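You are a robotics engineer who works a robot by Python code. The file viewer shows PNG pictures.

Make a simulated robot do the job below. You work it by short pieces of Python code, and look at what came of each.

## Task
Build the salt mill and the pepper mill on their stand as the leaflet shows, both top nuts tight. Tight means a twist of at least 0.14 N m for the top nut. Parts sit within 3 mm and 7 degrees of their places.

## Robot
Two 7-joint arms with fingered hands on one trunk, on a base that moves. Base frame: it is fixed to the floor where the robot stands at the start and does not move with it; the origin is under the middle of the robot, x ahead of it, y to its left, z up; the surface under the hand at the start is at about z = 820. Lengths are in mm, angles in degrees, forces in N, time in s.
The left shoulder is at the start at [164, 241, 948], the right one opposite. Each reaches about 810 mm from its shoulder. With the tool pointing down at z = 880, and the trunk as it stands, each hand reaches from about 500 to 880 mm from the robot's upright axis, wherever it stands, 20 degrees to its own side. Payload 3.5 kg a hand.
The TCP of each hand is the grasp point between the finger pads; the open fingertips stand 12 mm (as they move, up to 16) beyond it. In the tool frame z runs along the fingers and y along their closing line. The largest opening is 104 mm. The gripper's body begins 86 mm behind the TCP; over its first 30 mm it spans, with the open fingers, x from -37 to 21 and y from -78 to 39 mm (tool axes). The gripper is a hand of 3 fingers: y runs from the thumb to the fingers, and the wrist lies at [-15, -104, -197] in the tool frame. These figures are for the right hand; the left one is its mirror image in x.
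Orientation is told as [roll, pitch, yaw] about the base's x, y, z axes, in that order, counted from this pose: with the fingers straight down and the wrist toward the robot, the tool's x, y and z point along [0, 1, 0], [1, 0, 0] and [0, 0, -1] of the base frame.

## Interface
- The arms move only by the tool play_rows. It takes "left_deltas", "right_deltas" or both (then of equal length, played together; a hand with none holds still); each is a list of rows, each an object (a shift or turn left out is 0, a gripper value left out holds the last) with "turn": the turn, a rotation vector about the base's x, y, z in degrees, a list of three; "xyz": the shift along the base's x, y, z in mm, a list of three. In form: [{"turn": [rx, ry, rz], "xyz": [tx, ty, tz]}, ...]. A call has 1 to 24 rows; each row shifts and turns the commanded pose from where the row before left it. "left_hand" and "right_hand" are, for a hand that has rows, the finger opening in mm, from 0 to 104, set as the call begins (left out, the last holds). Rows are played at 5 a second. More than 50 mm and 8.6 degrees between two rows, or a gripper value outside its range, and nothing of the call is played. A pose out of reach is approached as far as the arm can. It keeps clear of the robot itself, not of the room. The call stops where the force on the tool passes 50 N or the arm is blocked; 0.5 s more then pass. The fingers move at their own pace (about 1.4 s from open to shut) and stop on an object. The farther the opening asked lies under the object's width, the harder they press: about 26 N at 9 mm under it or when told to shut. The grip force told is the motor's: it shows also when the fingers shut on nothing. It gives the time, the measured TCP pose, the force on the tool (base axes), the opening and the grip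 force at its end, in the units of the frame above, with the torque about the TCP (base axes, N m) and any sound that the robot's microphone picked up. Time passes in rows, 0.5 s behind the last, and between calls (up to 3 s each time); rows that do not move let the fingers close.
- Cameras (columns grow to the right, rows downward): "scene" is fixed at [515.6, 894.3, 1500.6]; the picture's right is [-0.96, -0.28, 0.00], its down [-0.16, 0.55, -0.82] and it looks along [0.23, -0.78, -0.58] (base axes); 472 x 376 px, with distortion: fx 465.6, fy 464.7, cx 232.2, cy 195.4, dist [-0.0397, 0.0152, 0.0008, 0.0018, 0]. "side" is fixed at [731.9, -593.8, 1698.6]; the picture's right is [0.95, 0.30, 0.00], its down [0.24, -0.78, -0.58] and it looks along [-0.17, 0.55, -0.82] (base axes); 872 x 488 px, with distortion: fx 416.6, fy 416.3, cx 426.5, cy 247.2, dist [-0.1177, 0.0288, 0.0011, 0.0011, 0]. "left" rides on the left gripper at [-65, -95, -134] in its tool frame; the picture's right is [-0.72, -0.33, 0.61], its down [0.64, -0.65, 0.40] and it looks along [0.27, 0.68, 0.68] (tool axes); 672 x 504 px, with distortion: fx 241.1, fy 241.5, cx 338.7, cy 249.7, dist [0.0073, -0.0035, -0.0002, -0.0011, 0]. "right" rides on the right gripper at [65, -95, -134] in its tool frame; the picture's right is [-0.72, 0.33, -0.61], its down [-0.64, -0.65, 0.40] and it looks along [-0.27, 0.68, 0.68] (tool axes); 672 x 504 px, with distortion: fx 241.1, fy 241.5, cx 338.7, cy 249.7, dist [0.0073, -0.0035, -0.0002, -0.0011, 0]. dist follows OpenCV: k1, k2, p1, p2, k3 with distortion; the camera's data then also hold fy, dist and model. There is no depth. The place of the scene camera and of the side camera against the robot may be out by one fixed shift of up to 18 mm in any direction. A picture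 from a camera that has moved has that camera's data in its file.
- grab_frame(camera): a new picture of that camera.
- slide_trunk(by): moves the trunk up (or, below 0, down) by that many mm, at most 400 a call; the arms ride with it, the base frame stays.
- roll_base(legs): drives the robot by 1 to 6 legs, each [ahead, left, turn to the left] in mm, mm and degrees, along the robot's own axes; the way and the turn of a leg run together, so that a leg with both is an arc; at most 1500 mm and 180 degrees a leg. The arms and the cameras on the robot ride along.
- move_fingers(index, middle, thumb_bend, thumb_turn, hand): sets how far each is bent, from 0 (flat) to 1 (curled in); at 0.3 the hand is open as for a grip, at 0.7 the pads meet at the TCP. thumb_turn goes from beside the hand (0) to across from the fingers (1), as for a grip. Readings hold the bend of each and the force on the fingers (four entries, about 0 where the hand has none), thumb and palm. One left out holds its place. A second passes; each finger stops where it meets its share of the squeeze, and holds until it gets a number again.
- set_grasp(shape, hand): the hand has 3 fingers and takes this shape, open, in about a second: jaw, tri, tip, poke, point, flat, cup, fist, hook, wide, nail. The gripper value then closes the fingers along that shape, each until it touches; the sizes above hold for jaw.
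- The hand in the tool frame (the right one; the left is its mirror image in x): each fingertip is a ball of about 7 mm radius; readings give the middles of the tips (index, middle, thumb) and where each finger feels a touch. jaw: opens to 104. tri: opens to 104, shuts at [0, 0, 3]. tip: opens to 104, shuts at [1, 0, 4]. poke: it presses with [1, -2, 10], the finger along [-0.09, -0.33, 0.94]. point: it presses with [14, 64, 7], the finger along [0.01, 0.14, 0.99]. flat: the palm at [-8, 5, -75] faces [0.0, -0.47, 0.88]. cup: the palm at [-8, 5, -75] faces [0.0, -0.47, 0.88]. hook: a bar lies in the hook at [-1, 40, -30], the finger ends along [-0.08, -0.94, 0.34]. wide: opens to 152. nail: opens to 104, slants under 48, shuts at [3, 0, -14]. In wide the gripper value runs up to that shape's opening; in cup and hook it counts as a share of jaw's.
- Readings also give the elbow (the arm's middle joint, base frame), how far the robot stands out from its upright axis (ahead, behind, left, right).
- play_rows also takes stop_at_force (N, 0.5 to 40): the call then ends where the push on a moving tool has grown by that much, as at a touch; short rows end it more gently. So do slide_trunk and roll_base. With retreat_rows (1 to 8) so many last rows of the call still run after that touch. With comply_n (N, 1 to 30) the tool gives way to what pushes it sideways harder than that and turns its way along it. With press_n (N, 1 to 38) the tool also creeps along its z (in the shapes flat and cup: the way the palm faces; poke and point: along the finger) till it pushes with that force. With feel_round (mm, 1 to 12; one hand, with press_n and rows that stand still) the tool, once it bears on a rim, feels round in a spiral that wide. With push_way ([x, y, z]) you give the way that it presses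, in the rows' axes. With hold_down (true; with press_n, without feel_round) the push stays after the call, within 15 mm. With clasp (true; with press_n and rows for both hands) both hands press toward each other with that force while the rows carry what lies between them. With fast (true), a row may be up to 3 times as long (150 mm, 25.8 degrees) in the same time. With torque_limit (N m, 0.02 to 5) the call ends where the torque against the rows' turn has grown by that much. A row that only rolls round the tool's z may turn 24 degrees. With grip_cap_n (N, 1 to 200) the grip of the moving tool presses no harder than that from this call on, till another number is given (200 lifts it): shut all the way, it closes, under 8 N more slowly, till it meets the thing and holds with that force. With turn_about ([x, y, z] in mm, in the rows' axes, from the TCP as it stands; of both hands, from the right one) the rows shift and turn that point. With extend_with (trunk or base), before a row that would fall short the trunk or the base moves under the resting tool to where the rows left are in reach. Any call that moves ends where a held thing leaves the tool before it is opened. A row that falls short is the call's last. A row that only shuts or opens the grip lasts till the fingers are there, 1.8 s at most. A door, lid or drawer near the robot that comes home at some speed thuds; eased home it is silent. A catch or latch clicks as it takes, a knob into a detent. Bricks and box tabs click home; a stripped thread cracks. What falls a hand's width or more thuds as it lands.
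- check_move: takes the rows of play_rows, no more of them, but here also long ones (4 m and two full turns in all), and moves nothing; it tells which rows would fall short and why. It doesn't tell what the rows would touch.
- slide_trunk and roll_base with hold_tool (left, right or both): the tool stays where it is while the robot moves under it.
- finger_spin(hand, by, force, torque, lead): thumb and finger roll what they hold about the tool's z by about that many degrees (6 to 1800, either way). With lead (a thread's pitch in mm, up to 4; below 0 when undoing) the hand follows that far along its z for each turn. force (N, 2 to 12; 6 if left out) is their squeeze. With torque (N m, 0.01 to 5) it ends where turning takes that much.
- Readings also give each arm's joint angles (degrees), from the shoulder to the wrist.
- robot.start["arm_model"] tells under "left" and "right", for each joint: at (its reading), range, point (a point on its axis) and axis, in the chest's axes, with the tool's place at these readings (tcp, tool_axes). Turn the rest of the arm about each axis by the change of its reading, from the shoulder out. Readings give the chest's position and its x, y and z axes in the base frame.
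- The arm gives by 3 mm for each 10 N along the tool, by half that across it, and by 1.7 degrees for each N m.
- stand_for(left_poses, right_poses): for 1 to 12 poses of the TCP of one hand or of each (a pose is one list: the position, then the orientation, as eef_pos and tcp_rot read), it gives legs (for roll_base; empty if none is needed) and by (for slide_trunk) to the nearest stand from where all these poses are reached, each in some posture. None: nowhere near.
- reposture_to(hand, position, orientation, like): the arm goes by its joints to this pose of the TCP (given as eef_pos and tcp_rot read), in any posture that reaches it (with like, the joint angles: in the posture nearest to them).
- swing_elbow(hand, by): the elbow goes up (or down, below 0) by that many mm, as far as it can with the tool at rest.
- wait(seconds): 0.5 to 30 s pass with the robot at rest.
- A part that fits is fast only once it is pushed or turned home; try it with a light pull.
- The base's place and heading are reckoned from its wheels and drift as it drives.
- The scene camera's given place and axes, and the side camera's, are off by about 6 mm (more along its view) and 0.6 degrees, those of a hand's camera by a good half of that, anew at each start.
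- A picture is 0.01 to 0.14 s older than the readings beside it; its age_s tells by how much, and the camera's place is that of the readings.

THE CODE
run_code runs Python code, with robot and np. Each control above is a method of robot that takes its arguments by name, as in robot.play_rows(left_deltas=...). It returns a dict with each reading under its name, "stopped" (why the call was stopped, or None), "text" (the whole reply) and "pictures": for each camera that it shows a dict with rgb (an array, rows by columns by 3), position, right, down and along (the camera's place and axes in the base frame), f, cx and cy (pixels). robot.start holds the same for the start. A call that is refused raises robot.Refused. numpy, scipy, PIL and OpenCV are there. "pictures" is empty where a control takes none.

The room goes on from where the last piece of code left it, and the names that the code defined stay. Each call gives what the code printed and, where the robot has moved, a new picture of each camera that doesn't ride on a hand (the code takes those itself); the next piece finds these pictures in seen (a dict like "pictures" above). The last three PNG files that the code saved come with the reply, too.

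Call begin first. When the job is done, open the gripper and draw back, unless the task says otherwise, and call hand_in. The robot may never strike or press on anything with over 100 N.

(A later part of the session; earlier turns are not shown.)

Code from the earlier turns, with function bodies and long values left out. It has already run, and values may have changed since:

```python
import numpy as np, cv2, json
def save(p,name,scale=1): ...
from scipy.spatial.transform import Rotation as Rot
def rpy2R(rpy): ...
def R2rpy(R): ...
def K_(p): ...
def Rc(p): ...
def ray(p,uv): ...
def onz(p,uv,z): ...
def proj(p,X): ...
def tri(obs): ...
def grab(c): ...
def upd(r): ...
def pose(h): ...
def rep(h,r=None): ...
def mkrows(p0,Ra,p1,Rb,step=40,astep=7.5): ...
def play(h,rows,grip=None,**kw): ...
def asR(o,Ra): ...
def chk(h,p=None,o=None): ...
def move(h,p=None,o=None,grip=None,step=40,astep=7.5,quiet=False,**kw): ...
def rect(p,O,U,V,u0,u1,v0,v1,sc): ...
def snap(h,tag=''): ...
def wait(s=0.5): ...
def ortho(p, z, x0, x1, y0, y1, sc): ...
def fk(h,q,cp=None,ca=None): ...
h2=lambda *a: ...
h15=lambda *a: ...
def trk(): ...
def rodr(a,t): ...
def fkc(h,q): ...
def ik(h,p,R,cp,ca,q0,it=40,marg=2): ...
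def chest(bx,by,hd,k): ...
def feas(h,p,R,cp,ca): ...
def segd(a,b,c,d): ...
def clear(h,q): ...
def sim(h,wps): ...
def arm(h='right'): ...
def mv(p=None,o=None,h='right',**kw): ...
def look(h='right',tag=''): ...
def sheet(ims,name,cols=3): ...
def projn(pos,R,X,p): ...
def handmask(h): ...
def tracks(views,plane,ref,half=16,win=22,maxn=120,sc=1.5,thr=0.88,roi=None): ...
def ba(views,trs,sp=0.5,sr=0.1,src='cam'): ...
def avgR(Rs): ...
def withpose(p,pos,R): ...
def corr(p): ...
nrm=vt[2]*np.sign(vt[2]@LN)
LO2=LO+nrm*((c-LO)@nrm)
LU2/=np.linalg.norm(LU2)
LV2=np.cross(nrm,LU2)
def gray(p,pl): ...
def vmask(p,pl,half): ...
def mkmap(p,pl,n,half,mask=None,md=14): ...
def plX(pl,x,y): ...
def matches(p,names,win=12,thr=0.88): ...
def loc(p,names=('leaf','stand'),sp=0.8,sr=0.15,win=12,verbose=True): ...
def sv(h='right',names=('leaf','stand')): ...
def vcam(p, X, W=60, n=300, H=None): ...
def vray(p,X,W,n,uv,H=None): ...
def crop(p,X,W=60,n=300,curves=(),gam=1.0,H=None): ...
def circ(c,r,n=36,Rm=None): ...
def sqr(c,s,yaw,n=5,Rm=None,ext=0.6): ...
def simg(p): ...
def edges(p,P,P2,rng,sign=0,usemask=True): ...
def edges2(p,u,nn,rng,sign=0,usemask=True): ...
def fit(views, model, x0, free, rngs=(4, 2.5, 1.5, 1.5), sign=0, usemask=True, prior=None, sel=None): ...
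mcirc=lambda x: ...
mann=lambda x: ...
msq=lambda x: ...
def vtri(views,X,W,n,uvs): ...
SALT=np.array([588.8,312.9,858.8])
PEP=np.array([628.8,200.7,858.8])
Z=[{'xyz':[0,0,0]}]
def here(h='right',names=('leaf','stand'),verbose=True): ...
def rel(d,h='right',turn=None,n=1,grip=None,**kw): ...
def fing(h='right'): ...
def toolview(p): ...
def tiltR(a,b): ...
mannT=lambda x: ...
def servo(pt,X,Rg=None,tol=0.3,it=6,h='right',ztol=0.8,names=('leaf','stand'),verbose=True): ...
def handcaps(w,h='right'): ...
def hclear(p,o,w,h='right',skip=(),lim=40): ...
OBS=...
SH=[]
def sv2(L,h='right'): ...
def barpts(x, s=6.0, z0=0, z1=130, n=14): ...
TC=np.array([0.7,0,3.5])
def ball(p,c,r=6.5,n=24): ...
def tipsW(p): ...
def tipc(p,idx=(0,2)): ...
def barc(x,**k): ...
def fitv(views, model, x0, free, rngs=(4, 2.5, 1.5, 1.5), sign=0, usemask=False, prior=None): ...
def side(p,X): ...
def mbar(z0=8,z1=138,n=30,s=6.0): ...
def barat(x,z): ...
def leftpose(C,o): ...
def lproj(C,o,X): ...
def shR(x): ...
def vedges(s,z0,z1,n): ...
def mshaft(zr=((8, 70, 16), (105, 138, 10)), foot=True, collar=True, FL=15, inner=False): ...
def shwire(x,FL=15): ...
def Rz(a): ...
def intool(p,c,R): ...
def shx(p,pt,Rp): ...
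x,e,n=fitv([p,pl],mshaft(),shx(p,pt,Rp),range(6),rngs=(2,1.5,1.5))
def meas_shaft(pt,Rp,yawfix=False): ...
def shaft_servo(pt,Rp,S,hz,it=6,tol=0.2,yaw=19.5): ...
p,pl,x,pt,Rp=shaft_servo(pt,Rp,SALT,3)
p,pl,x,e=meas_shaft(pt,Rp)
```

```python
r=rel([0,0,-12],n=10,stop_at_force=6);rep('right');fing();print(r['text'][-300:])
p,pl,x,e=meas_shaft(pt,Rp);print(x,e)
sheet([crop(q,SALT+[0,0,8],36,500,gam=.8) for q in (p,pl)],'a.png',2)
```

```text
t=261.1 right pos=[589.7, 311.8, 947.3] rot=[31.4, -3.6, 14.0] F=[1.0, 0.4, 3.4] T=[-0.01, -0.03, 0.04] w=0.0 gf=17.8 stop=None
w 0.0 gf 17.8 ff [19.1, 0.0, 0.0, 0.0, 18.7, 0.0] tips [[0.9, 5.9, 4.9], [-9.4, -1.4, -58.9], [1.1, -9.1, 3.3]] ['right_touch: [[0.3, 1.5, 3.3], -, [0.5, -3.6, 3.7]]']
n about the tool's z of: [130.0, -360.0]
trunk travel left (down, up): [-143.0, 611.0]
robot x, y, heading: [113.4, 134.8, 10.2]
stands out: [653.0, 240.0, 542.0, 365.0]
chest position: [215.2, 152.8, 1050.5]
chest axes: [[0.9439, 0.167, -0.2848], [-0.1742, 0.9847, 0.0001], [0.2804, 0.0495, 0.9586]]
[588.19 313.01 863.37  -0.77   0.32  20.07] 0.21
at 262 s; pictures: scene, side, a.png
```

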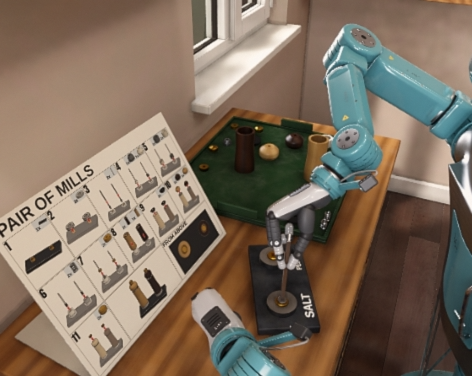

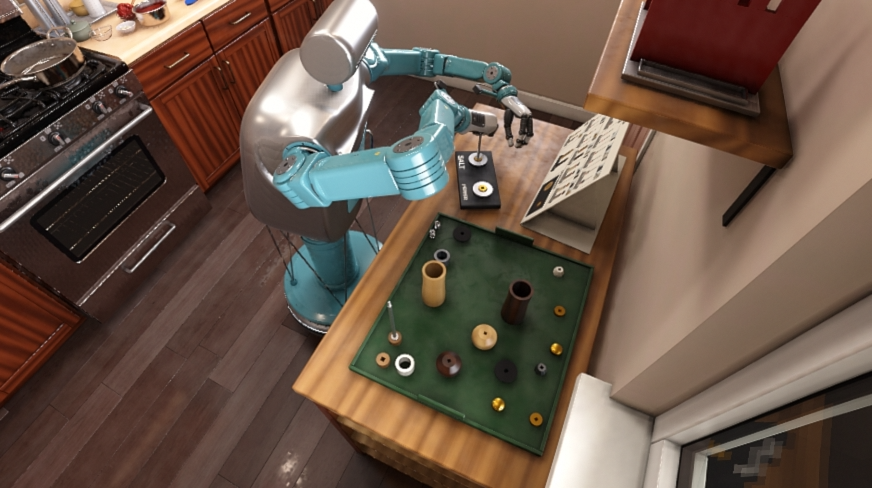

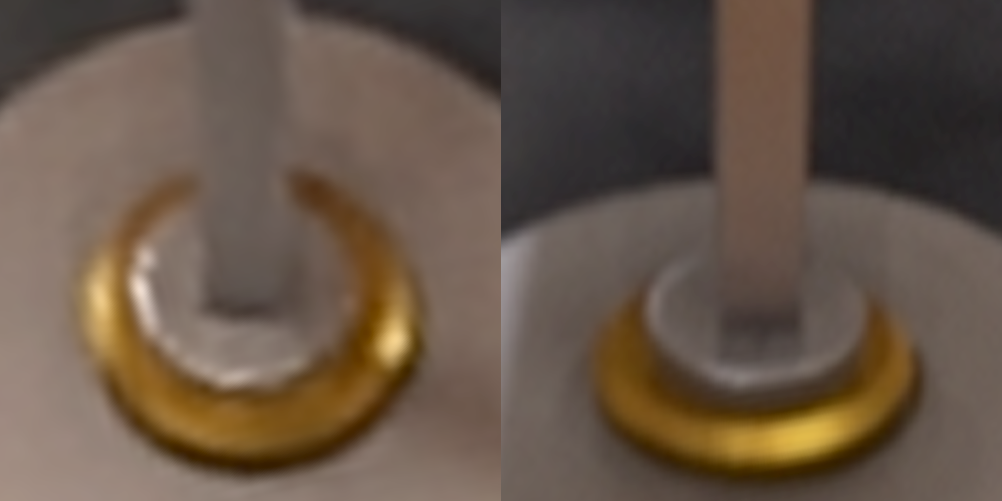

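```python
r=rel([0,0,-3],n=3,stop_at_force=6);rep('right');fing();print(r['text'])
pl=loc(snap('left'))
rel([0,0,2]);play('right',Z*6,30);rep('right');fing()
p=here();pl2_=loc(snap('left'))
sheet([crop(q,SALT+[0,0,8],36,500,gam=.8) for q in (pl,pl2_,p)],'a.png',3)
```

```text
t=262.9 right pos=[589.9, 312.2, 947.1] rot=[31.4, -3.5, 14.0] F=[0.2, -1.1, -0.5] T=[0.04, 0.0, -0.04] w=0.0 gf=17.9 stop=stopped in row 3 (right hand): the force on the tool changed by as much as was asked; the commanded pose now lies on the row's line, as far along as the tool got
w 0.0 gf 17.9 ff [18.1, 0.0, 0.0, 0.1, 18.0, 0.0] tips [[0.9, 5.3, 3.9], [-9.4, -1.4, -58.9], [1.1, -9.1, 3.3]] ['right_touch: [[0.8, 1.1, 4.9], -, [1.1, -4.4, 3.4]]']
t: 262.9
left_eef_pos: [679.1, 387.1, 872.4]
left_tcp_rot: [-29.8, -25.0, -24.9]
left_force: [-0.7, 0.8, 0.1]
left_ft_torque: [0.0, 0.01, 0.01]
left_grip_width: 10.3
left_gripper_force: 0.1
left_shape: jaw
left_bend: [0.66, 0.66, 0.66, 1.0]
left_finger forces: [0.1, 0.1, 0.0, 0.0, 0.0, 0.0]
left_fingertips: [[-5.3, 12.5, 3.6], [11.4, 12.6, 3.7], [0.5, -13.1, 2.4]]
left_joint angles: [67.1, 52.6, -45.9, 98.7, 104.5, -43.2, -9.3]
left_elbow: [316.0, 645.0, 922.3]
right_eef_pos: [589.9, 312.2, 947.1]
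right_tcp_rot: [31.4, -3.5, 14.0]
right_force: [0.2, -1.1, -0.5]
right_ft_torque: [0.04, 0.0, -0.04]
right_grip_width: 0.0
right_gripper_force: 17.9
right_shape: tip
right_bend: [0.69, 1.0, 0.69, 1.0]
right_finger forces: [18.1, 0.0, 0.0, 0.1, 18.0, 0.0]
right_fingertips: [[0.9, 5.3, 3.9], [-9.4, -1.4, -58.9], [1.1, -9.1, 3.3]]
right_touch: [[0.8, 1.1, 4.9], -, [1.1, -4.4, 3.4]]
right_joint angles: [136.7, 16.8, -105.9, 118.6, 59.6, -53.2, 126.3]
right_elbow: [547.6, -94.2, 1175.6]
right joints allow a turn about the tool's z of: [130.0, -360.0]
trunk travel left (down, up): [-137.0, 617.0]
robot x, y, heading: [113.4, 134.8, 10.2]
stands out: [653.0, 240.0, 544.0, 365.0]
chest position: [217.4, 153.0, 1043.3]
chest axes: [[0.9416, 0.1666, -0.2927], [-0.1742, 0.9847, 0.0], [0.2883, 0.051, 0.9562]]
stopped in row 3 (right hand): the force on the tool changed by as much as was asked; the commanded pose now lies on the row's line, as far along as the tool got
loc {'leaf': (79, 0.09), 'stand': (9, 0.16)} tcp [681.15 385.55 872.43] rpy [-29.85 -24.79 -25.01] d [ 2.08 -1.72 -0.33]
t=265.7 right pos=[589.3, 312.0, 949.5] rot=[31.4, -3.5, 14.0] F=[0.2, -0.2, 0.5] T=[0.01, 0.0, -0.05] w=33.3 gf=0.0 stop=None
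w 33.3 gf 0.0 ff [0.1, 0.1, 0.0, 0.0, 0.0, 0.0] tips [[-0.1, 22.4, 4.6], [-8.9, -4.2, -47.5], [1.2, -23.5, 3.3]] []
loc {'leaf': (39, 0.07), 'stand': (20, 0.06)} tcp [589.84 312.07 949.  ] rpy [31.42 -3.51 14.02] d [ 1.32 -0.27 -0.67]
loc {'leaf': (81, 0.08), 'stand': (9, 0.09)} tcp [680.78 385.55 872.26] rpy [-29.91 -24.8  -24.97] d [ 1.02 -2.05  1.01]
at 266 s; pictures: scene, side, a.png
```

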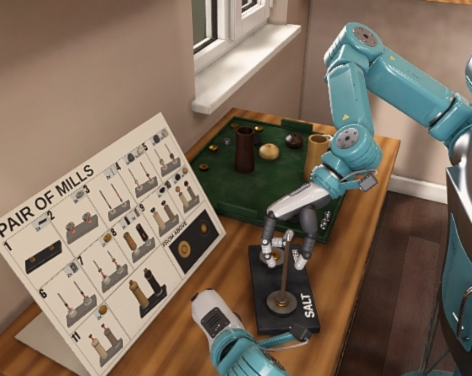

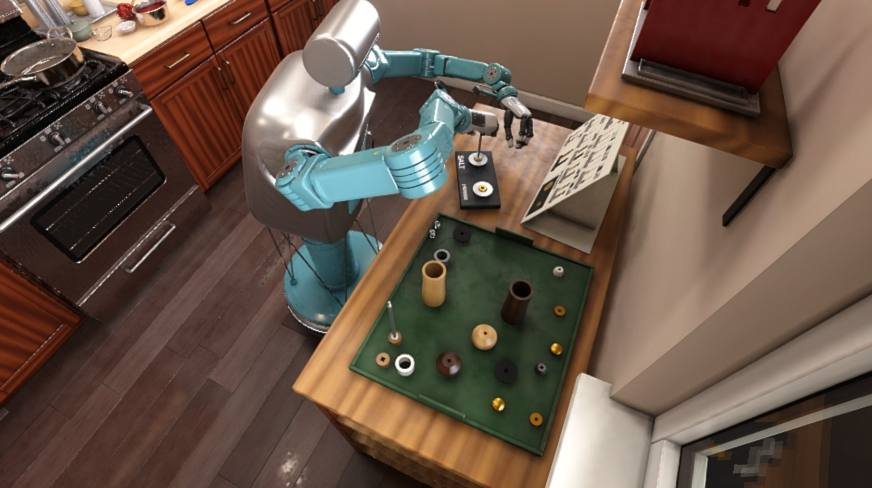

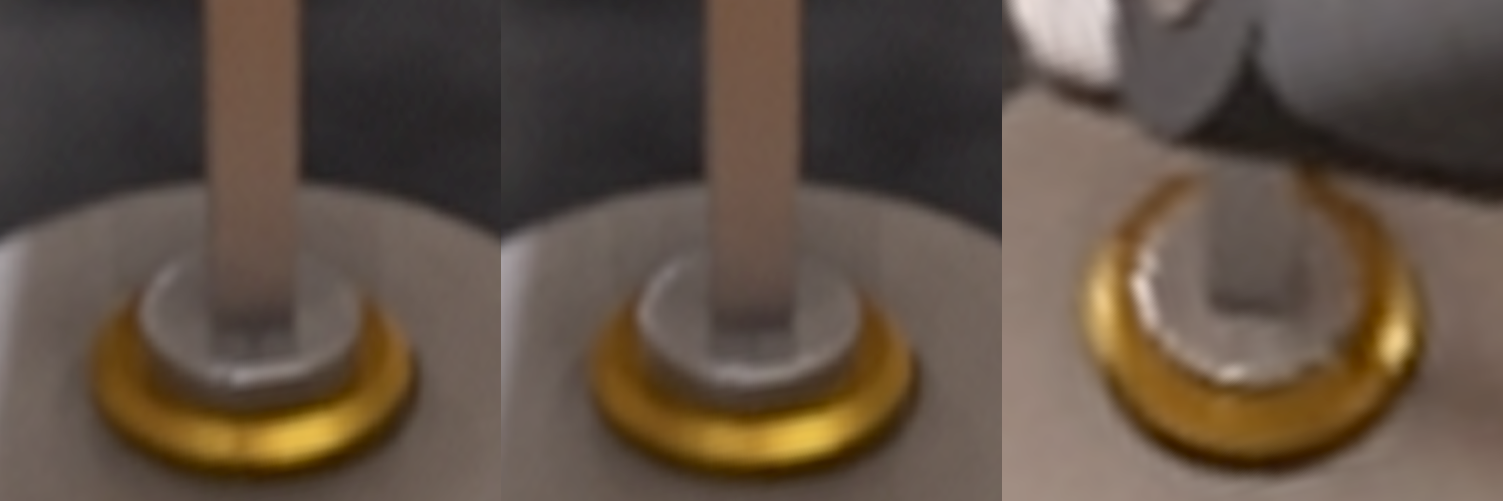

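```python
OBS['salt']=(SALT[0],SALT[1],1020,5)
rel(Rz(14)@[0,-45,5],n=3);rel([0,-20,90],n=3)
Rg=rpy2R([30,0,-6.6]);G1=np.array([552.0,-275.4,935.]);tgt=G1-Rg@TC
W=[([600,100,1080],[30,0,5]),([590,-150,1080],Rg),([548,-330,1060],Rg),(tgt+[-5,-45,0],Rg)]
sim('right',W)
for w_ in W: mv(*w_,grip=28)
mv(tgt+[-3,-25,0],Rg)
p=sv2(SH)
b1=np.array([552,-275.,846,0,-0.5,-6.6])
x,e,n=fitv([p],mbar(),b1,[1,4]);print(x,e,n)
sheet([p['rgb'],crop(p,G1,120,600,[barc(x,z1=142,n=20),tipc(p)])],'a.png',2)
```

```text
[600, 100, 1080] err 0 q [ 157.   56. -103.  127.   97.  -63.   92.] elbow [ 440. -288. 1193.] {}
[590, -150, 1080] err 0 q [ 167.   96. -100.  123.  102.  -90.   60.] elbow [ 329. -378. 1041.] {}
[548, -330, 1060] err 0 q [ 170.  109.  -91.   99.   99. -109.   26.] elbow [ 295. -376.  985.] {}
[ 546.73 -322.74  937.68] err 0 q [ 168.  127. -101.  110.   93.  -99.   17.] elbow [ 247. -346.  903.] {'sh1': 56}
t=269.5 right pos=[601.1, 101.2, 1079.7] rot=[30.2, -0.2, 5.0] F=[-0.2, -0.9, 0.4] T=[0.0, 0.0, 0.01] w=29.3 gf=0.0 stop=None
q [151.4, 56.1, -96.0, 127.3, 95.3, -66.7, 92.8] elbow [451.8, -290.3, 1178.8] chest [214.8, 152.6, 1049.8] {}
t=271.3 right pos=[589.4, -150.3, 1079.4] rot=[29.8, 0.1, -6.7] F=[-0.1, -0.1, 0.2] T=[0.01, -0.01, 0.0] w=29.3 gf=0.1 stop=None
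q [149.8, 95.8, -83.1, 123.3, 103.6, -88.7, 59.7] elbow [325.2, -377.3, 1044.5] chest [215.0, 153.6, 1048.9] {}
t=272.7 right pos=[547.2, -330.4, 1060.2] rot=[30.0, 0.1, -6.6] F=[0.1, 1.1, -0.1] T=[0.0, 0.02, -0.03] w=29.3 gf=0.0 stop=None
q [144.7, 109.8, -74.8, 98.8, 105.9, -100.4, 23.5] elbow [265.5, -381.6, 1006.1] chest [214.5, 153.3, 1052.5] {}
t=274.0 right pos=[547.5, -322.9, 936.9] rot=[30.0, -0.1, -6.7] F=[0.0, -0.2, -0.2] T=[0.0, 0.01, 0.0] w=29.3 gf=0.0 stop=None
q [144.9, 125.9, -93.7, 110.4, 102.1, -83.9, 14.7] elbow [203.3, -359.3, 953.1] chest [213.1, 153.6, 1054.1] {'sh1': 55}
t=274.7 right pos=[549.3, -302.4, 938.6] rot=[29.9, 0.1, -6.7] F=[-0.4, -0.4, -0.5] T=[-0.02, -0.04, -0.02] w=29.3 gf=0.1 stop=None
q [144.1, 126.2, -93.9, 114.9, 101.6, -82.1, 18.6] elbow [200.5, -357.5, 951.2] chest [213.0, 153.5, 1054.1] {'sh1': 38}
[ 552.   -276.44  846.      0.      0.03   -6.6 ] 0.22 44
at 275 s; pictures: scene, side, a.png
```

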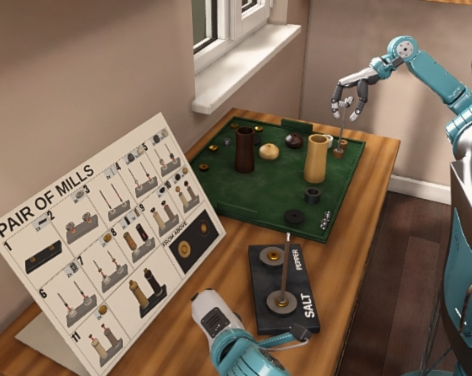

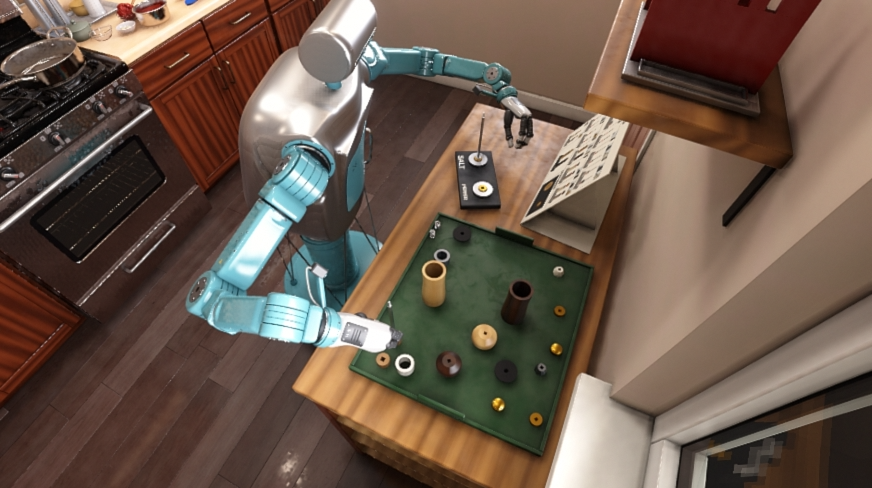

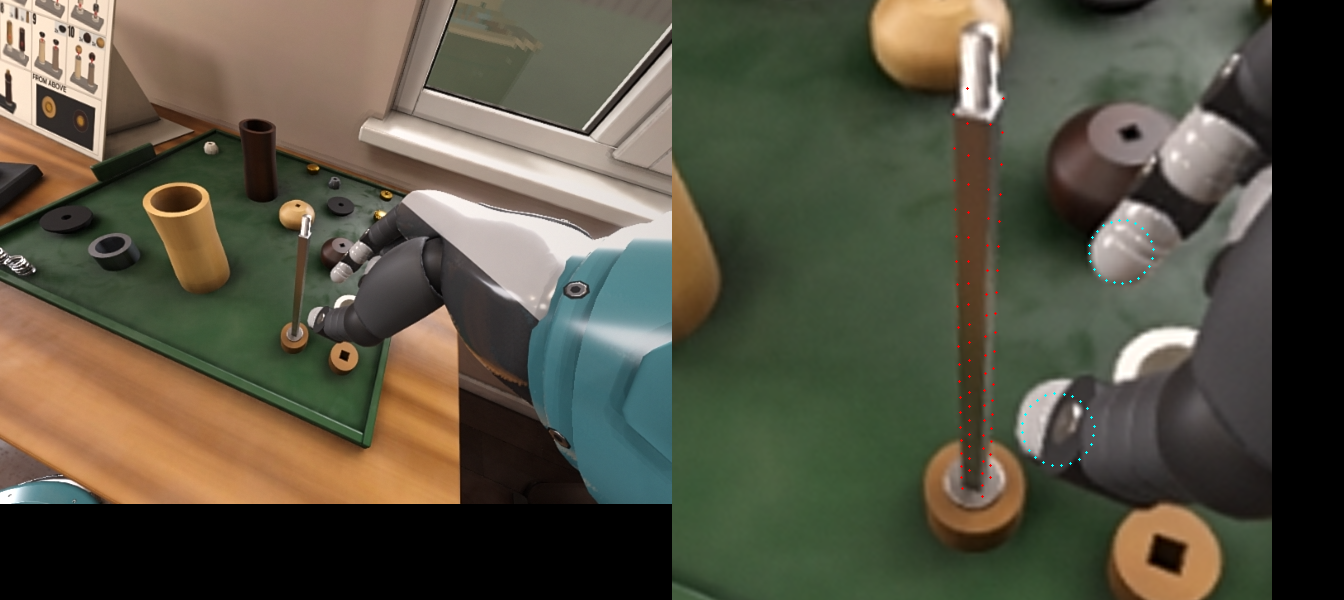

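```python
TC=np.array([0.4,-1.2,3.5])
g=barat(x,935);rel(g-(p['tv']+p['Rv']@TC),n=4,stop_at_force=2)
for k in range(3):
    p=sv2(SH);x,e,n=fitv([p],mbar(),x,[1,4],prior=[.02,.5]);g=barat(x,935);off=g-(p['tv']+p['Rv']@TC);print(x,e,'off',off)
    if abs(off[1])<0.6:break
    rel([0,off[1]*0.8,0])
play('right',Z*12,0,grip_cap_n=6);fing()
play('right',Z*5,0,grip_cap_n=18);rep('right');fing()
p=sv2(SH)
sheet([p['rgb'],crop(p,G1,80,600,[tipc(p)])],'a.png',2)
```

```text
[ 552.   -276.4   846.      0.     -0.05   -6.6 ] 0.28 off [-0.53  0.31  0.25]
w 2.6 gf 5.5 ff [5.7, 0.1, 0.1, 0.1, 5.7, 0.0] tips [[0.4, 6.3, 3.5], [-9.2, -2.5, -58.5], [-0.1, -11.1, 2.9]] ['right_touch: [[0.9, 1.5, 4.5], -, [-0.1, -5.0, 3.1]]']
t=282.1 right pos=[553.9, -279.0, 936.4] rot=[29.9, 0.1, -6.6] F=[-0.1, 0.4, -0.7] T=[0.02, 0.01, 0.01] w=1.3 gf=17.5 stop=None
w 1.3 gf 17.5 ff [17.3, 0.0, 0.0, 0.0, 17.2, 0.0] tips [[1.3, 5.1, 3.9], [-8.8, -2.3, -59.3], [-0.1, -10.5, 3.1]] ['right_touch: [[1.1, 1.3, 4.4], -, [0.0, -4.7, 2.9]]']
at 283 s; pictures: scene, side, a.png
```

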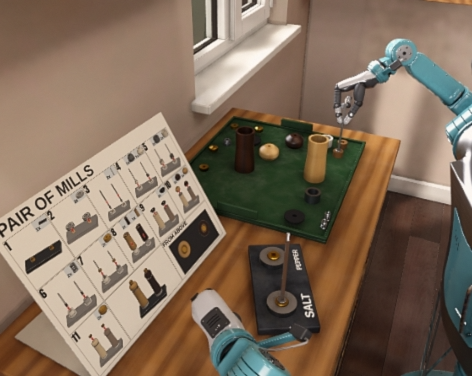

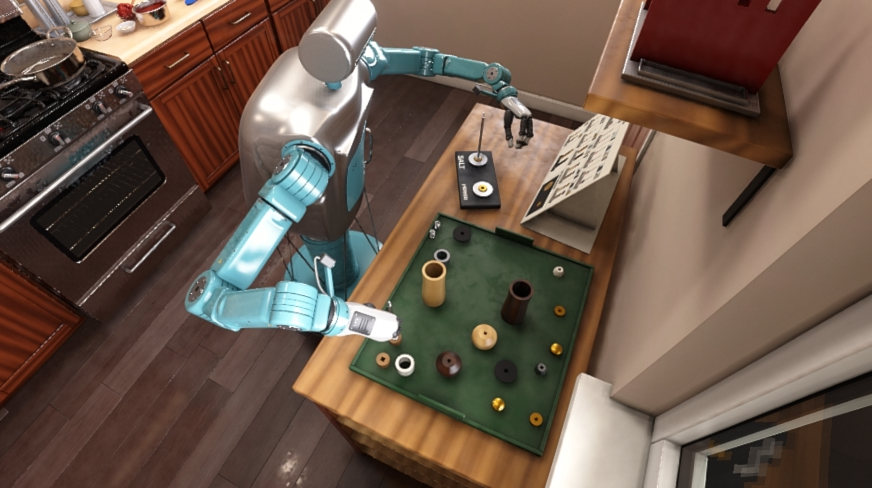

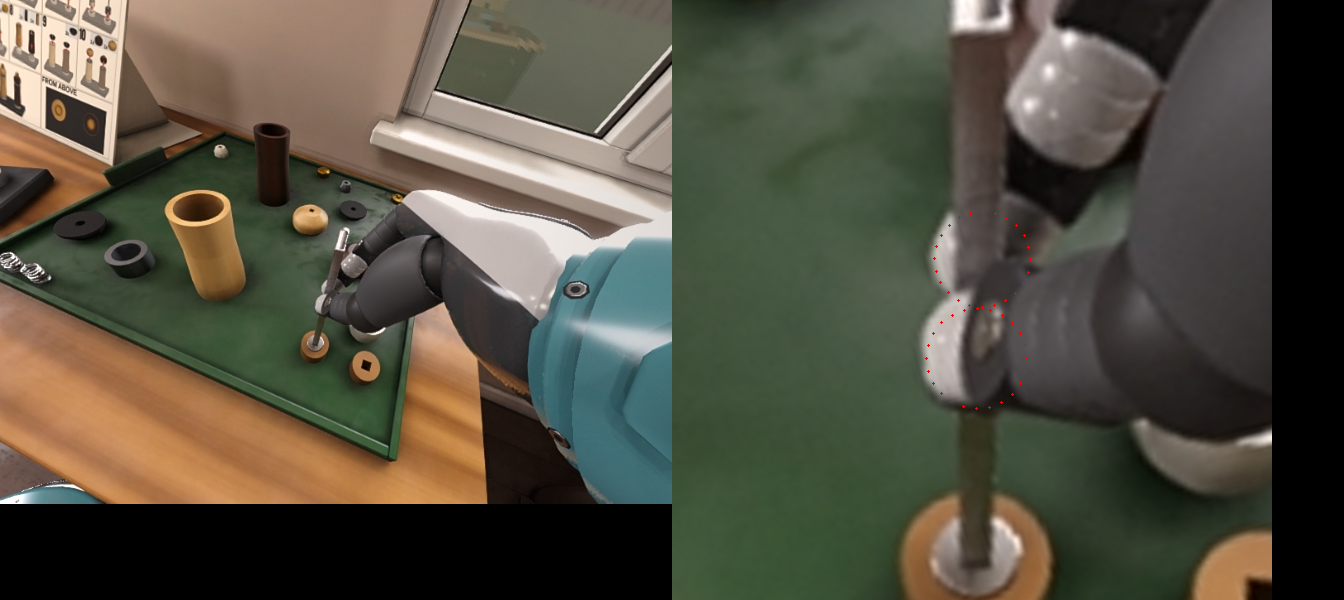

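```python
rel([0,0,8],n=4,stop_at_force=6);rel([0,0,22],n=6,stop_at_force=6);rep('right');fing()
del OBS['sh1']
mv([552,-278,1090],Rg,step=25)
mv([590,-150,1090],[30,0,0],step=25);mv([610,50,1090],[30,0,10],step=25)
upd(robot.swing_elbow(hand='right',by=40));arm();fing()
def leafclear(p,o,w,h):
    R=asR(o,None);m=1e9
    for a,b,r_ in handcaps(w,h):
        P=np.array(p)+(a+(b-a)*np.linspace(0,1,6)[:,None])@R.T;u=(P-LO2)@LU2;v=(P-LO2)@LV2;w_=(P-LO2)@nrm
        du=np.maximum(0,np.maximum(-u,u-415));dv=np.maximum(0,v-300);m=min(m,(np.sqrt(du**2+dv**2+np.maximum(w_,0)**2)).min()-r_)
    return int(m)
C,o=[612,405,965],[-30,-25,-38];P_,R_=leftpose(C,o);print(P_,lproj(C,o,[PEP,PEP+[0,0,100],PEP+[0,0,160]]).round().tolist(),hclear(P_,R_,10,'left',lim=100),leafclear(P_,R_,10,'left'));sim('left',[(P_,R_)]);print(chk('left',P_,R_)['text'])
```

```text
t=285.5 right pos=[552.9, -279.5, 966.9] rot=[30.1, 0.2, -6.7] F=[0.2, 0.2, -0.7] T=[0.01, 0.01, 0.0] w=1.2 gf=18.3 stop=None
w 1.2 gf 18.3 ff [17.8, 0.0, 0.0, 0.0, 17.7, 0.1] tips [[1.4, 5.0, 4.2], [-8.8, -2.3, -59.3], [0.2, -8.5, 1.6]] ['right_touch: [[1.9, 2.4, 4.2], -, [0.9, -4.1, 2.9]]']
t=287.1 right pos=[550.9, -277.3, 1088.9] rot=[29.9, 0.2, -6.6] F=[0.2, 0.4, 0.9] T=[-0.02, 0.01, 0.0] w=1.2 gf=18.1 stop=None
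q [141.3, 105.3, -68.0, 105.8, 108.3, -100.2, 35.7] elbow [276.6, -381.9, 1019.1] chest [215.9, 152.2, 1048.0] {}
t=288.7 right pos=[590.0, -149.9, 1091.8] rot=[29.9, -0.3, 0.3] F=[-0.1, -0.2, 0.1] T=[0.0, 0.0, 0.0] w=1.2 gf=17.8 stop=None
q [135.4, 94.2, -69.3, 118.1, 108.9, -87.3, 51.2] elbow [327.0, -377.3, 1053.4] chest [215.8, 152.1, 1048.0] {}
t=290.9 right pos=[611.5, 50.5, 1088.5] rot=[29.9, 0.3, 9.6] F=[-0.8, 0.3, -0.2] T=[-0.03, -0.01, 0.0] w=0.9 gf=17.8 stop=None
q [130.3, 64.1, -71.3, 123.5, 98.0, -77.1, 76.6] elbow [457.8, -312.2, 1116.9] chest [213.8, 153.5, 1052.2] {}
q [154.9, 65.1, -99.0, 123.1, 104.7, -66.7, 73.7] elbow [428.7, -320.1, 1154.4] chest [216.0, 153.6, 1048.4] {}
w 0.9 gf 18.2 ff [16.9, 0.0, 0.0, 0.0, 16.9, 0.0] tips [[1.4, 5.0, 4.2], [-8.8, -2.3, -59.3], [1.5, -9.7, 2.0]] ['right_touch: [[1.2, 1.8, 4.0], -, [0.1, -3.7, 2.3]]']
[722.72 304.9  870.52] [[523.0, 247.0], [521.0, 101.0], [518.0, -28.0]] {'salt': (65, 8)} 49
[722.72 304.9  870.52] err 0 q [ 75.  33. -50.  79. 108. -54. -22.] elbow [401. 577. 920.] {'salt': 77}
every row is in reach
left fingertips at the last pose, as now bent (base frame): [[728.0, 293.0, 874.0], [740.0, 302.0, 867.0], [714.0, 311.0, 862.0]]
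at 292 s; pictures: scene, side
```

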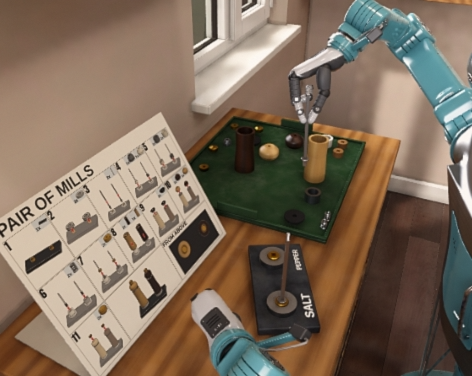

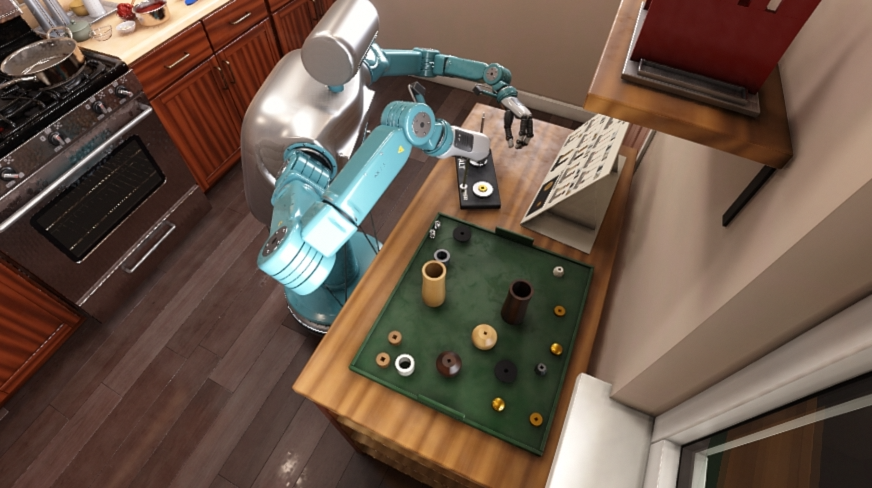

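```python
mv(P_,R_,h='left');LLOWP=(P_,R_)
mv([630,198,1020],[30,0,15],step=25);mv([630,198,985],[30,0,15],step=20);fing()
p=here();pl=here('left')
sheet([p['rgb'],pl['rgb']],'b.png',2)
sheet([crop(p,PEP+[0,0,30],70,600),crop(pl,PEP+[0,0,30],70,600)],'a.png',2)
```

```text
t=293.3 left pos=[722.0, 305.0, 871.0] rot=[-29.7, -25.1, -38.2] F=[-0.1, -0.1, 0.1] T=[0.04, 0.01, 0.02] w=10.3 gf=0.1 stop=None
q [75.0, 32.3, -48.8, 78.8, 107.1, -54.4, -22.3] elbow [400.9, 578.7, 917.1] chest [215.8, 153.8, 1048.5] {'salt': 77}
t=295.1 right pos=[628.6, 196.5, 1022.3] rot=[30.0, -0.1, 14.9] F=[0.1, 0.1, -0.4] T=[0.02, -0.01, -0.01] w=0.9 gf=18.0 stop=None
q [140.5, 40.2, -99.9, 119.0, 85.0, -54.2, 93.2] elbow [512.3, -214.6, 1177.8] chest [215.7, 153.9, 1048.5] {}
t=295.9 right pos=[630.1, 199.5, 982.4] rot=[30.1, -0.1, 14.9] F=[-0.1, 0.4, -0.2] T=[0.01, -0.01, -0.03] w=1.1 gf=18.1 stop=None
q [137.3, 40.2, -103.3, 122.0, 77.1, -51.2, 98.1] elbow [522.1, -213.8, 1163.8] chest [215.8, 154.0, 1048.5] {}
w 1.1 gf 18.1 ff [16.6, 0.1, 0.0, 0.1, 16.6, 0.0] tips [[1.4, 5.0, 4.2], [-8.8, -2.3, -59.3], [1.5, -9.7, 2.0]] ['right_touch: [[1.4, 1.8, 4.0], -, [1.3, -4.3, 2.9]]']
loc {'leaf': (50, 0.07), 'stand': (20, 0.08)} tcp [630.02 199.87 983.48] rpy [30.05 -0.16 14.76] d [-0.04  0.28  0.41]
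loc {'leaf': (45, 0.12), 'stand': (7, 0.11)} tcp [721.86 303.22 871.18] rpy [-29.69 -25.05 -38.2 ] d [ 0.1  -1.53  0.45]
at 297 s; pictures: scene, side, b.png, a.png
```

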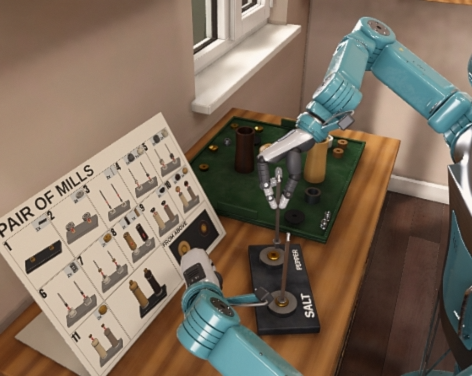

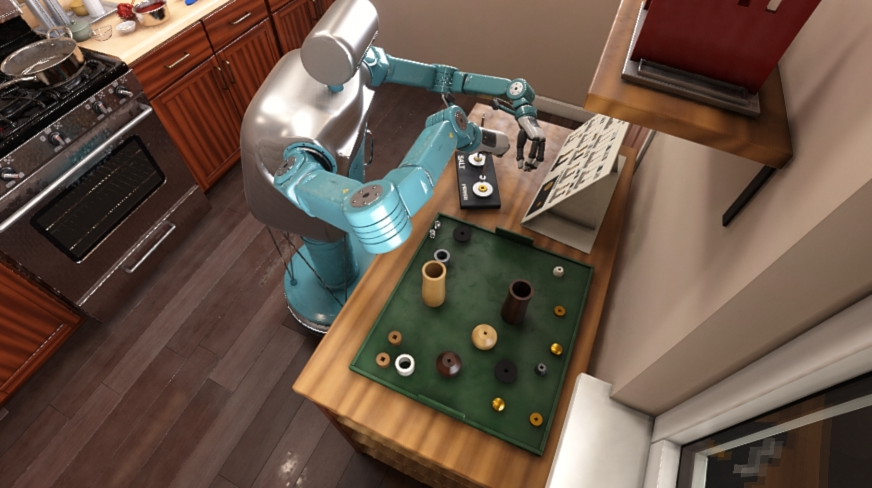

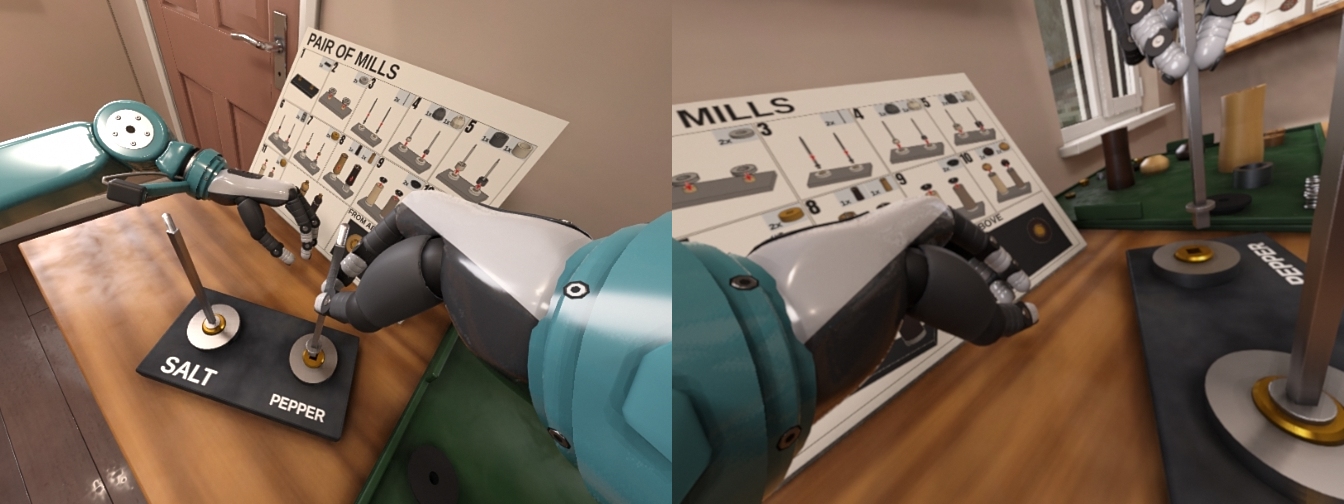

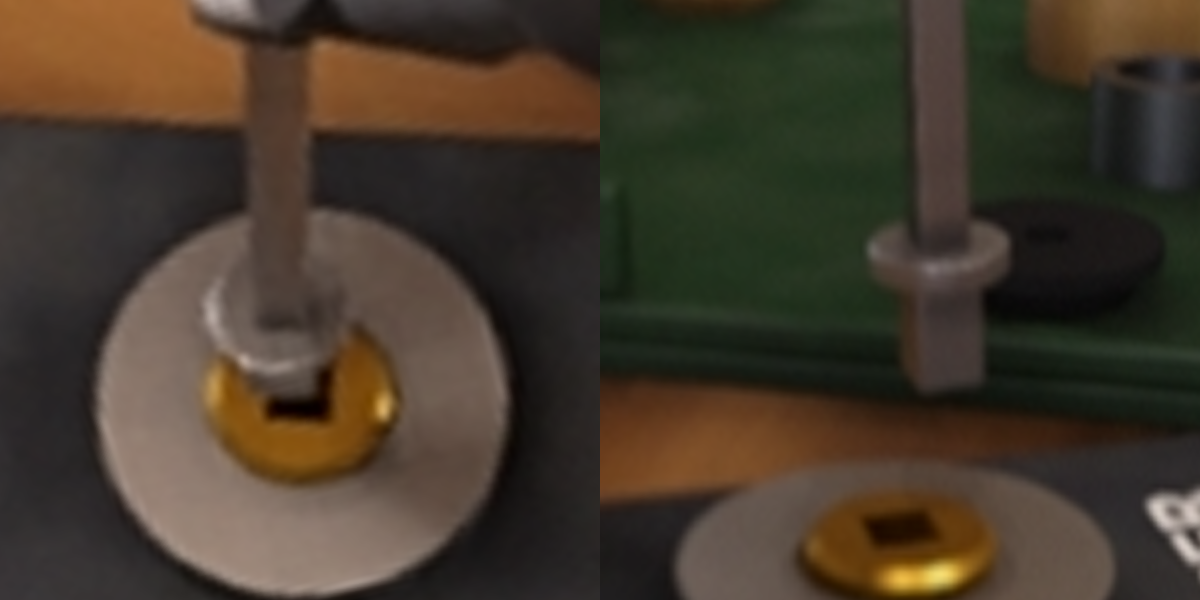

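```python
c0,e=vtri([p,pl],PEP+[0,0,30],70,600,[(276,305),(340,245)]);print(c0,e)
g=p['tv']+p['Rv']@np.array([1,-1.5,3.5]);ln=(g-c0)[:2]/(g-c0)[2]*100
x,e,n=fitv([p,pl],mshaft(),list(c0)+list(ln)+[19],range(6),rngs=(2.5,2,1.5,1.5));print(x,e,n)
pt,Rp=intool(p,x[:3],shR(x))
p,pl,x,pt,Rp=shaft_servo(pt,Rp,PEP,8,it=1)
p,pl,x,pt,Rp=shaft_servo(pt,Rp,PEP,3,it=6)
sheet([crop(q,PEP+[0,0,8],36,500,cv,gam=.8) for cv in ([],[shwire(x),sqr(PEP,8.4,19.5,5,ext=1)]) for q in (p,pl)],'a.png',2)
```

```text
[624.22 201.82 896.23] [0.1465916065705455, 0.14659160657047726]
[624.33 201.31 894.54   3.69   1.04  20.2 ] 0.18 127
0 [624.34 201.29 894.56   3.66   1.02  20.23] 0.17 foot err [  5.    -0.43 -12.77] rot [ 0.57 -2.1  -0.73]
1 [628.21 200.89 880.81   0.48   0.05  21.62] 0.26 foot err [ 0.66 -0.18  0.99] rot [ 0.02 -0.28 -2.12]
0 [628.12 200.71 879.76   0.66   0.3   20.77] 0.26 foot err [ 0.78  0.04 -2.96] rot [ 0.17 -0.38 -1.27]
1 [629.52 200.41 878.27   0.78   0.1   18.25] 0.24 foot err [-0.6   0.3  -1.47] rot [ 0.06 -0.45  1.25]
2 [628.96 201.37 877.4    0.78   0.29  19.28] 0.31 foot err [-0.04 -0.62 -0.6 ] rot [ 0.17 -0.45  0.22]
3 [629.22 200.37 877.24   0.8    0.24  19.4 ] 0.25 foot err [-0.3   0.37 -0.44] rot [ 0.14 -0.46  0.1 ]
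4 [629.24 200.56 877.28   0.77   0.21  19.42] 0.27 foot err [-0.33  0.17 -0.48] rot [ 0.12 -0.44  0.08]
5 [628.02 201.36 877.19   0.75   0.26  19.4 ] 0.32 foot err [ 0.89 -0.62 -0.39] rot [ 0.15 -0.43  0.1 ]
6 [629.3  200.55 876.93   0.74   0.26  19.34] 0.21 foot err [-0.39  0.19 -0.13] rot [ 0.15 -0.42  0.16]
at 305 s; pictures: scene, side, a.png
```

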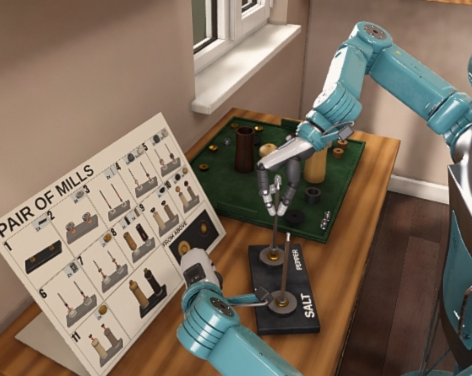

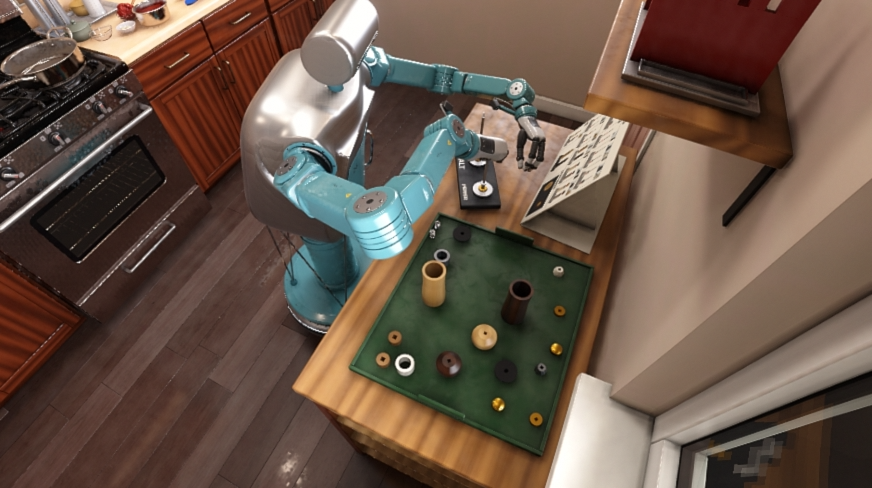

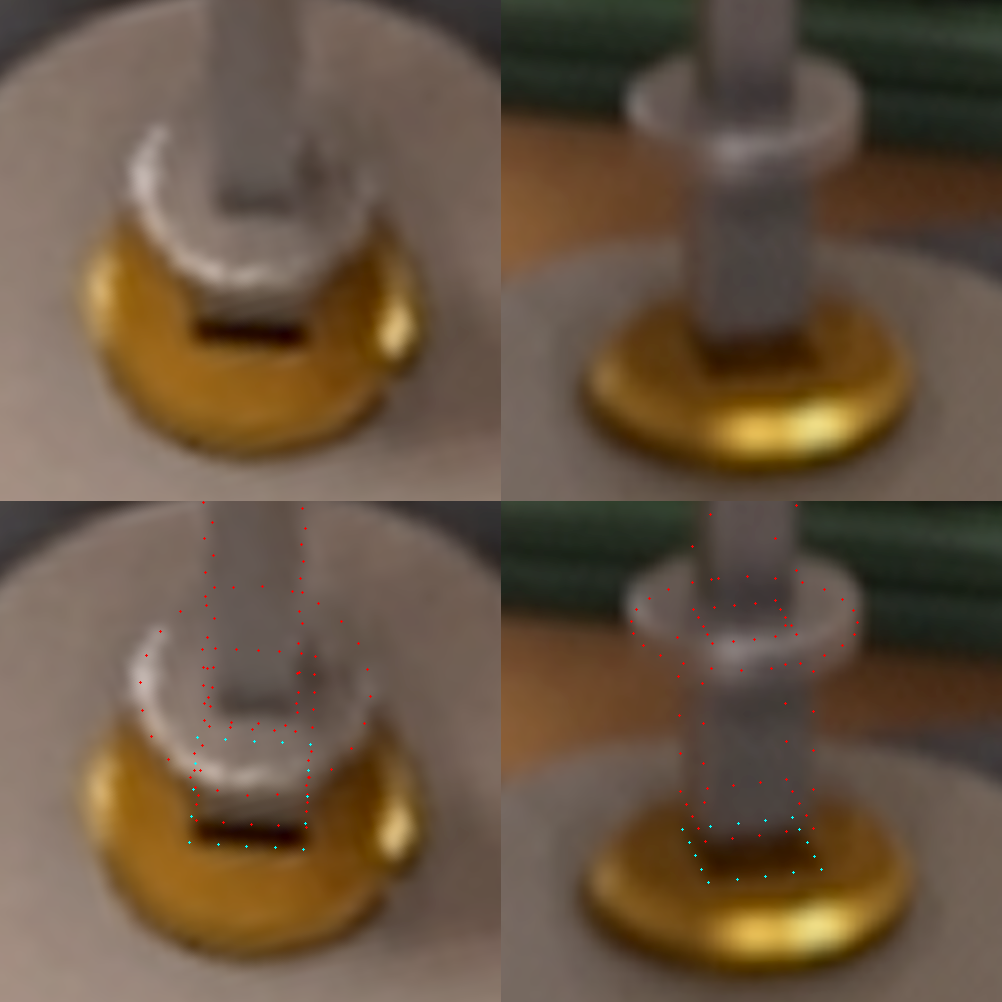

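```python
r=rel([0,0,-2],n=2,stop_at_force=3)
p,pl,x,e=meas_shaft(pt,Rp);print(x,e,PEP-(x[:3]+shR(x)@[0,0,-15]))
r=rel([0,0,-5],n=5,stop_at_force=3);rep('right');fing()
p,pl,x,e=meas_shaft(pt,Rp);print(x,e)
sheet([crop(q,PEP+[0,0,8],36,500,gam=.8) for q in (p,pl)],'a.png',2)
```

```text
[629.39 200.8  875.77   0.81   0.08  19.86] 0.25 [-0.47 -0.09 -1.97]
t=307.3 right pos=[634.3, 197.3, 959.6] rot=[30.1, -2.0, 14.6] F=[-0.1, -0.1, -0.7] T=[0.01, -0.02, 0.01] w=1.1 gf=18.0 stop=None
w 1.1 gf 18.0 ff [16.6, 0.0, 0.1, 0.0, 16.5, 0.0] tips [[1.4, 5.0, 4.2], [-8.8, -2.3, -59.3], [1.5, -9.7, 2.0]] ['right_touch: [[0.5, 2.2, 3.6], -, [0.6, -3.6, 2.5]]']
[629.15 200.7  870.87   0.97   0.1   18.94] 0.3
at 308 s; pictures: scene, side, a.png
```

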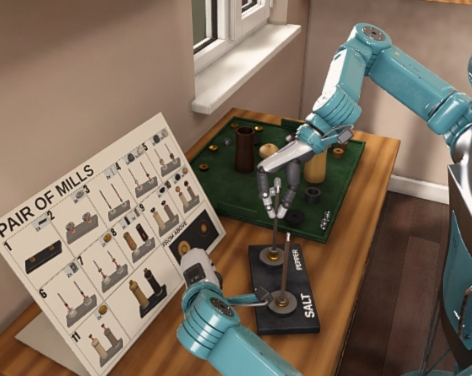

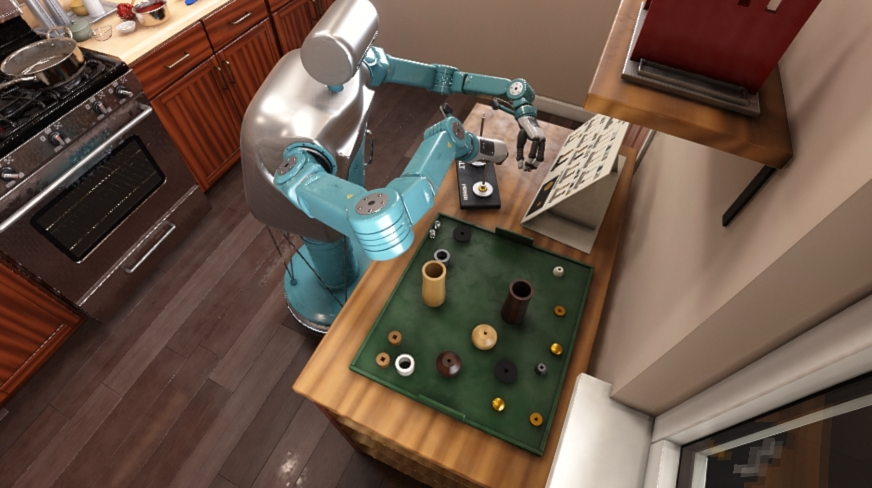

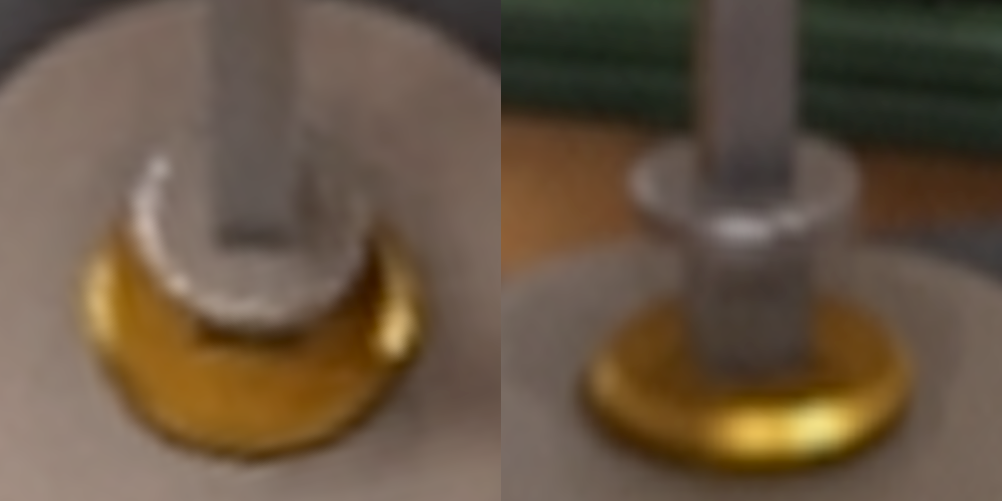

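```python
r=rel([-0.7,0,-14],n=12,stop_at_force=8);rep('right');fing()
pl=loc(snap('left'))
play('right',Z*6,30);rep('right');fing()
p=here();pl2_=loc(snap('left'))
sheet([crop(q,PEP+[0,0,8],36,500,gam=.8) for q in (pl,pl2_,p)],'a.png',3)
```

```text
t=310.4 right pos=[631.4, 197.8, 947.7] rot=[30.2, -2.1, 14.7] F=[0.1, -0.7, 5.4] T=[0.03, 0.01, 0.0] w=0.9 gf=17.9 stop=None
w 0.9 gf 17.9 ff [17.3, 0.0, 0.0, 0.0, 17.4, 0.0] tips [[1.4, 5.0, 4.2], [-8.8, -2.3, -59.3], [1.5, -9.7, 2.0]] ['right_touch: [[1.4, 1.4, 4.5], -, [1.0, -4.5, 3.5]]']
loc {'leaf': (46, 0.12), 'stand': (7, 0.13)} tcp [721.92 303.13 871.4 ] rpy [-29.79 -24.88 -38.21] d [-0.4  -1.77  0.95]
t=313.2 right pos=[631.4, 197.7, 947.8] rot=[30.2, -2.1, 14.7] F=[-0.2, -1.0, -0.8] T=[0.02, 0.01, 0.01] w=30.6 gf=0.1 stop=None
w 30.6 gf 0.1 ff [0.0, 0.1, 0.1, 0.0, 0.1, 0.1] tips [[0.7, 21.7, 3.7], [-9.6, -2.4, -47.8], [-0.2, -23.2, 3.2]] []
loc {'leaf': (68, 0.05), 'stand': (20, 0.05)} tcp [631.32 198.6  948.59] rpy [30.18 -2.12 14.73] d [-0.27  0.75 -0.06]
loc {'leaf': (46, 0.12), 'stand': (7, 0.14)} tcp [722.15 303.12 871.26] rpy [-29.82 -24.88 -38.22] d [-0.34 -1.77  0.92]
at 314 s; pictures: scene, side, a.png
```

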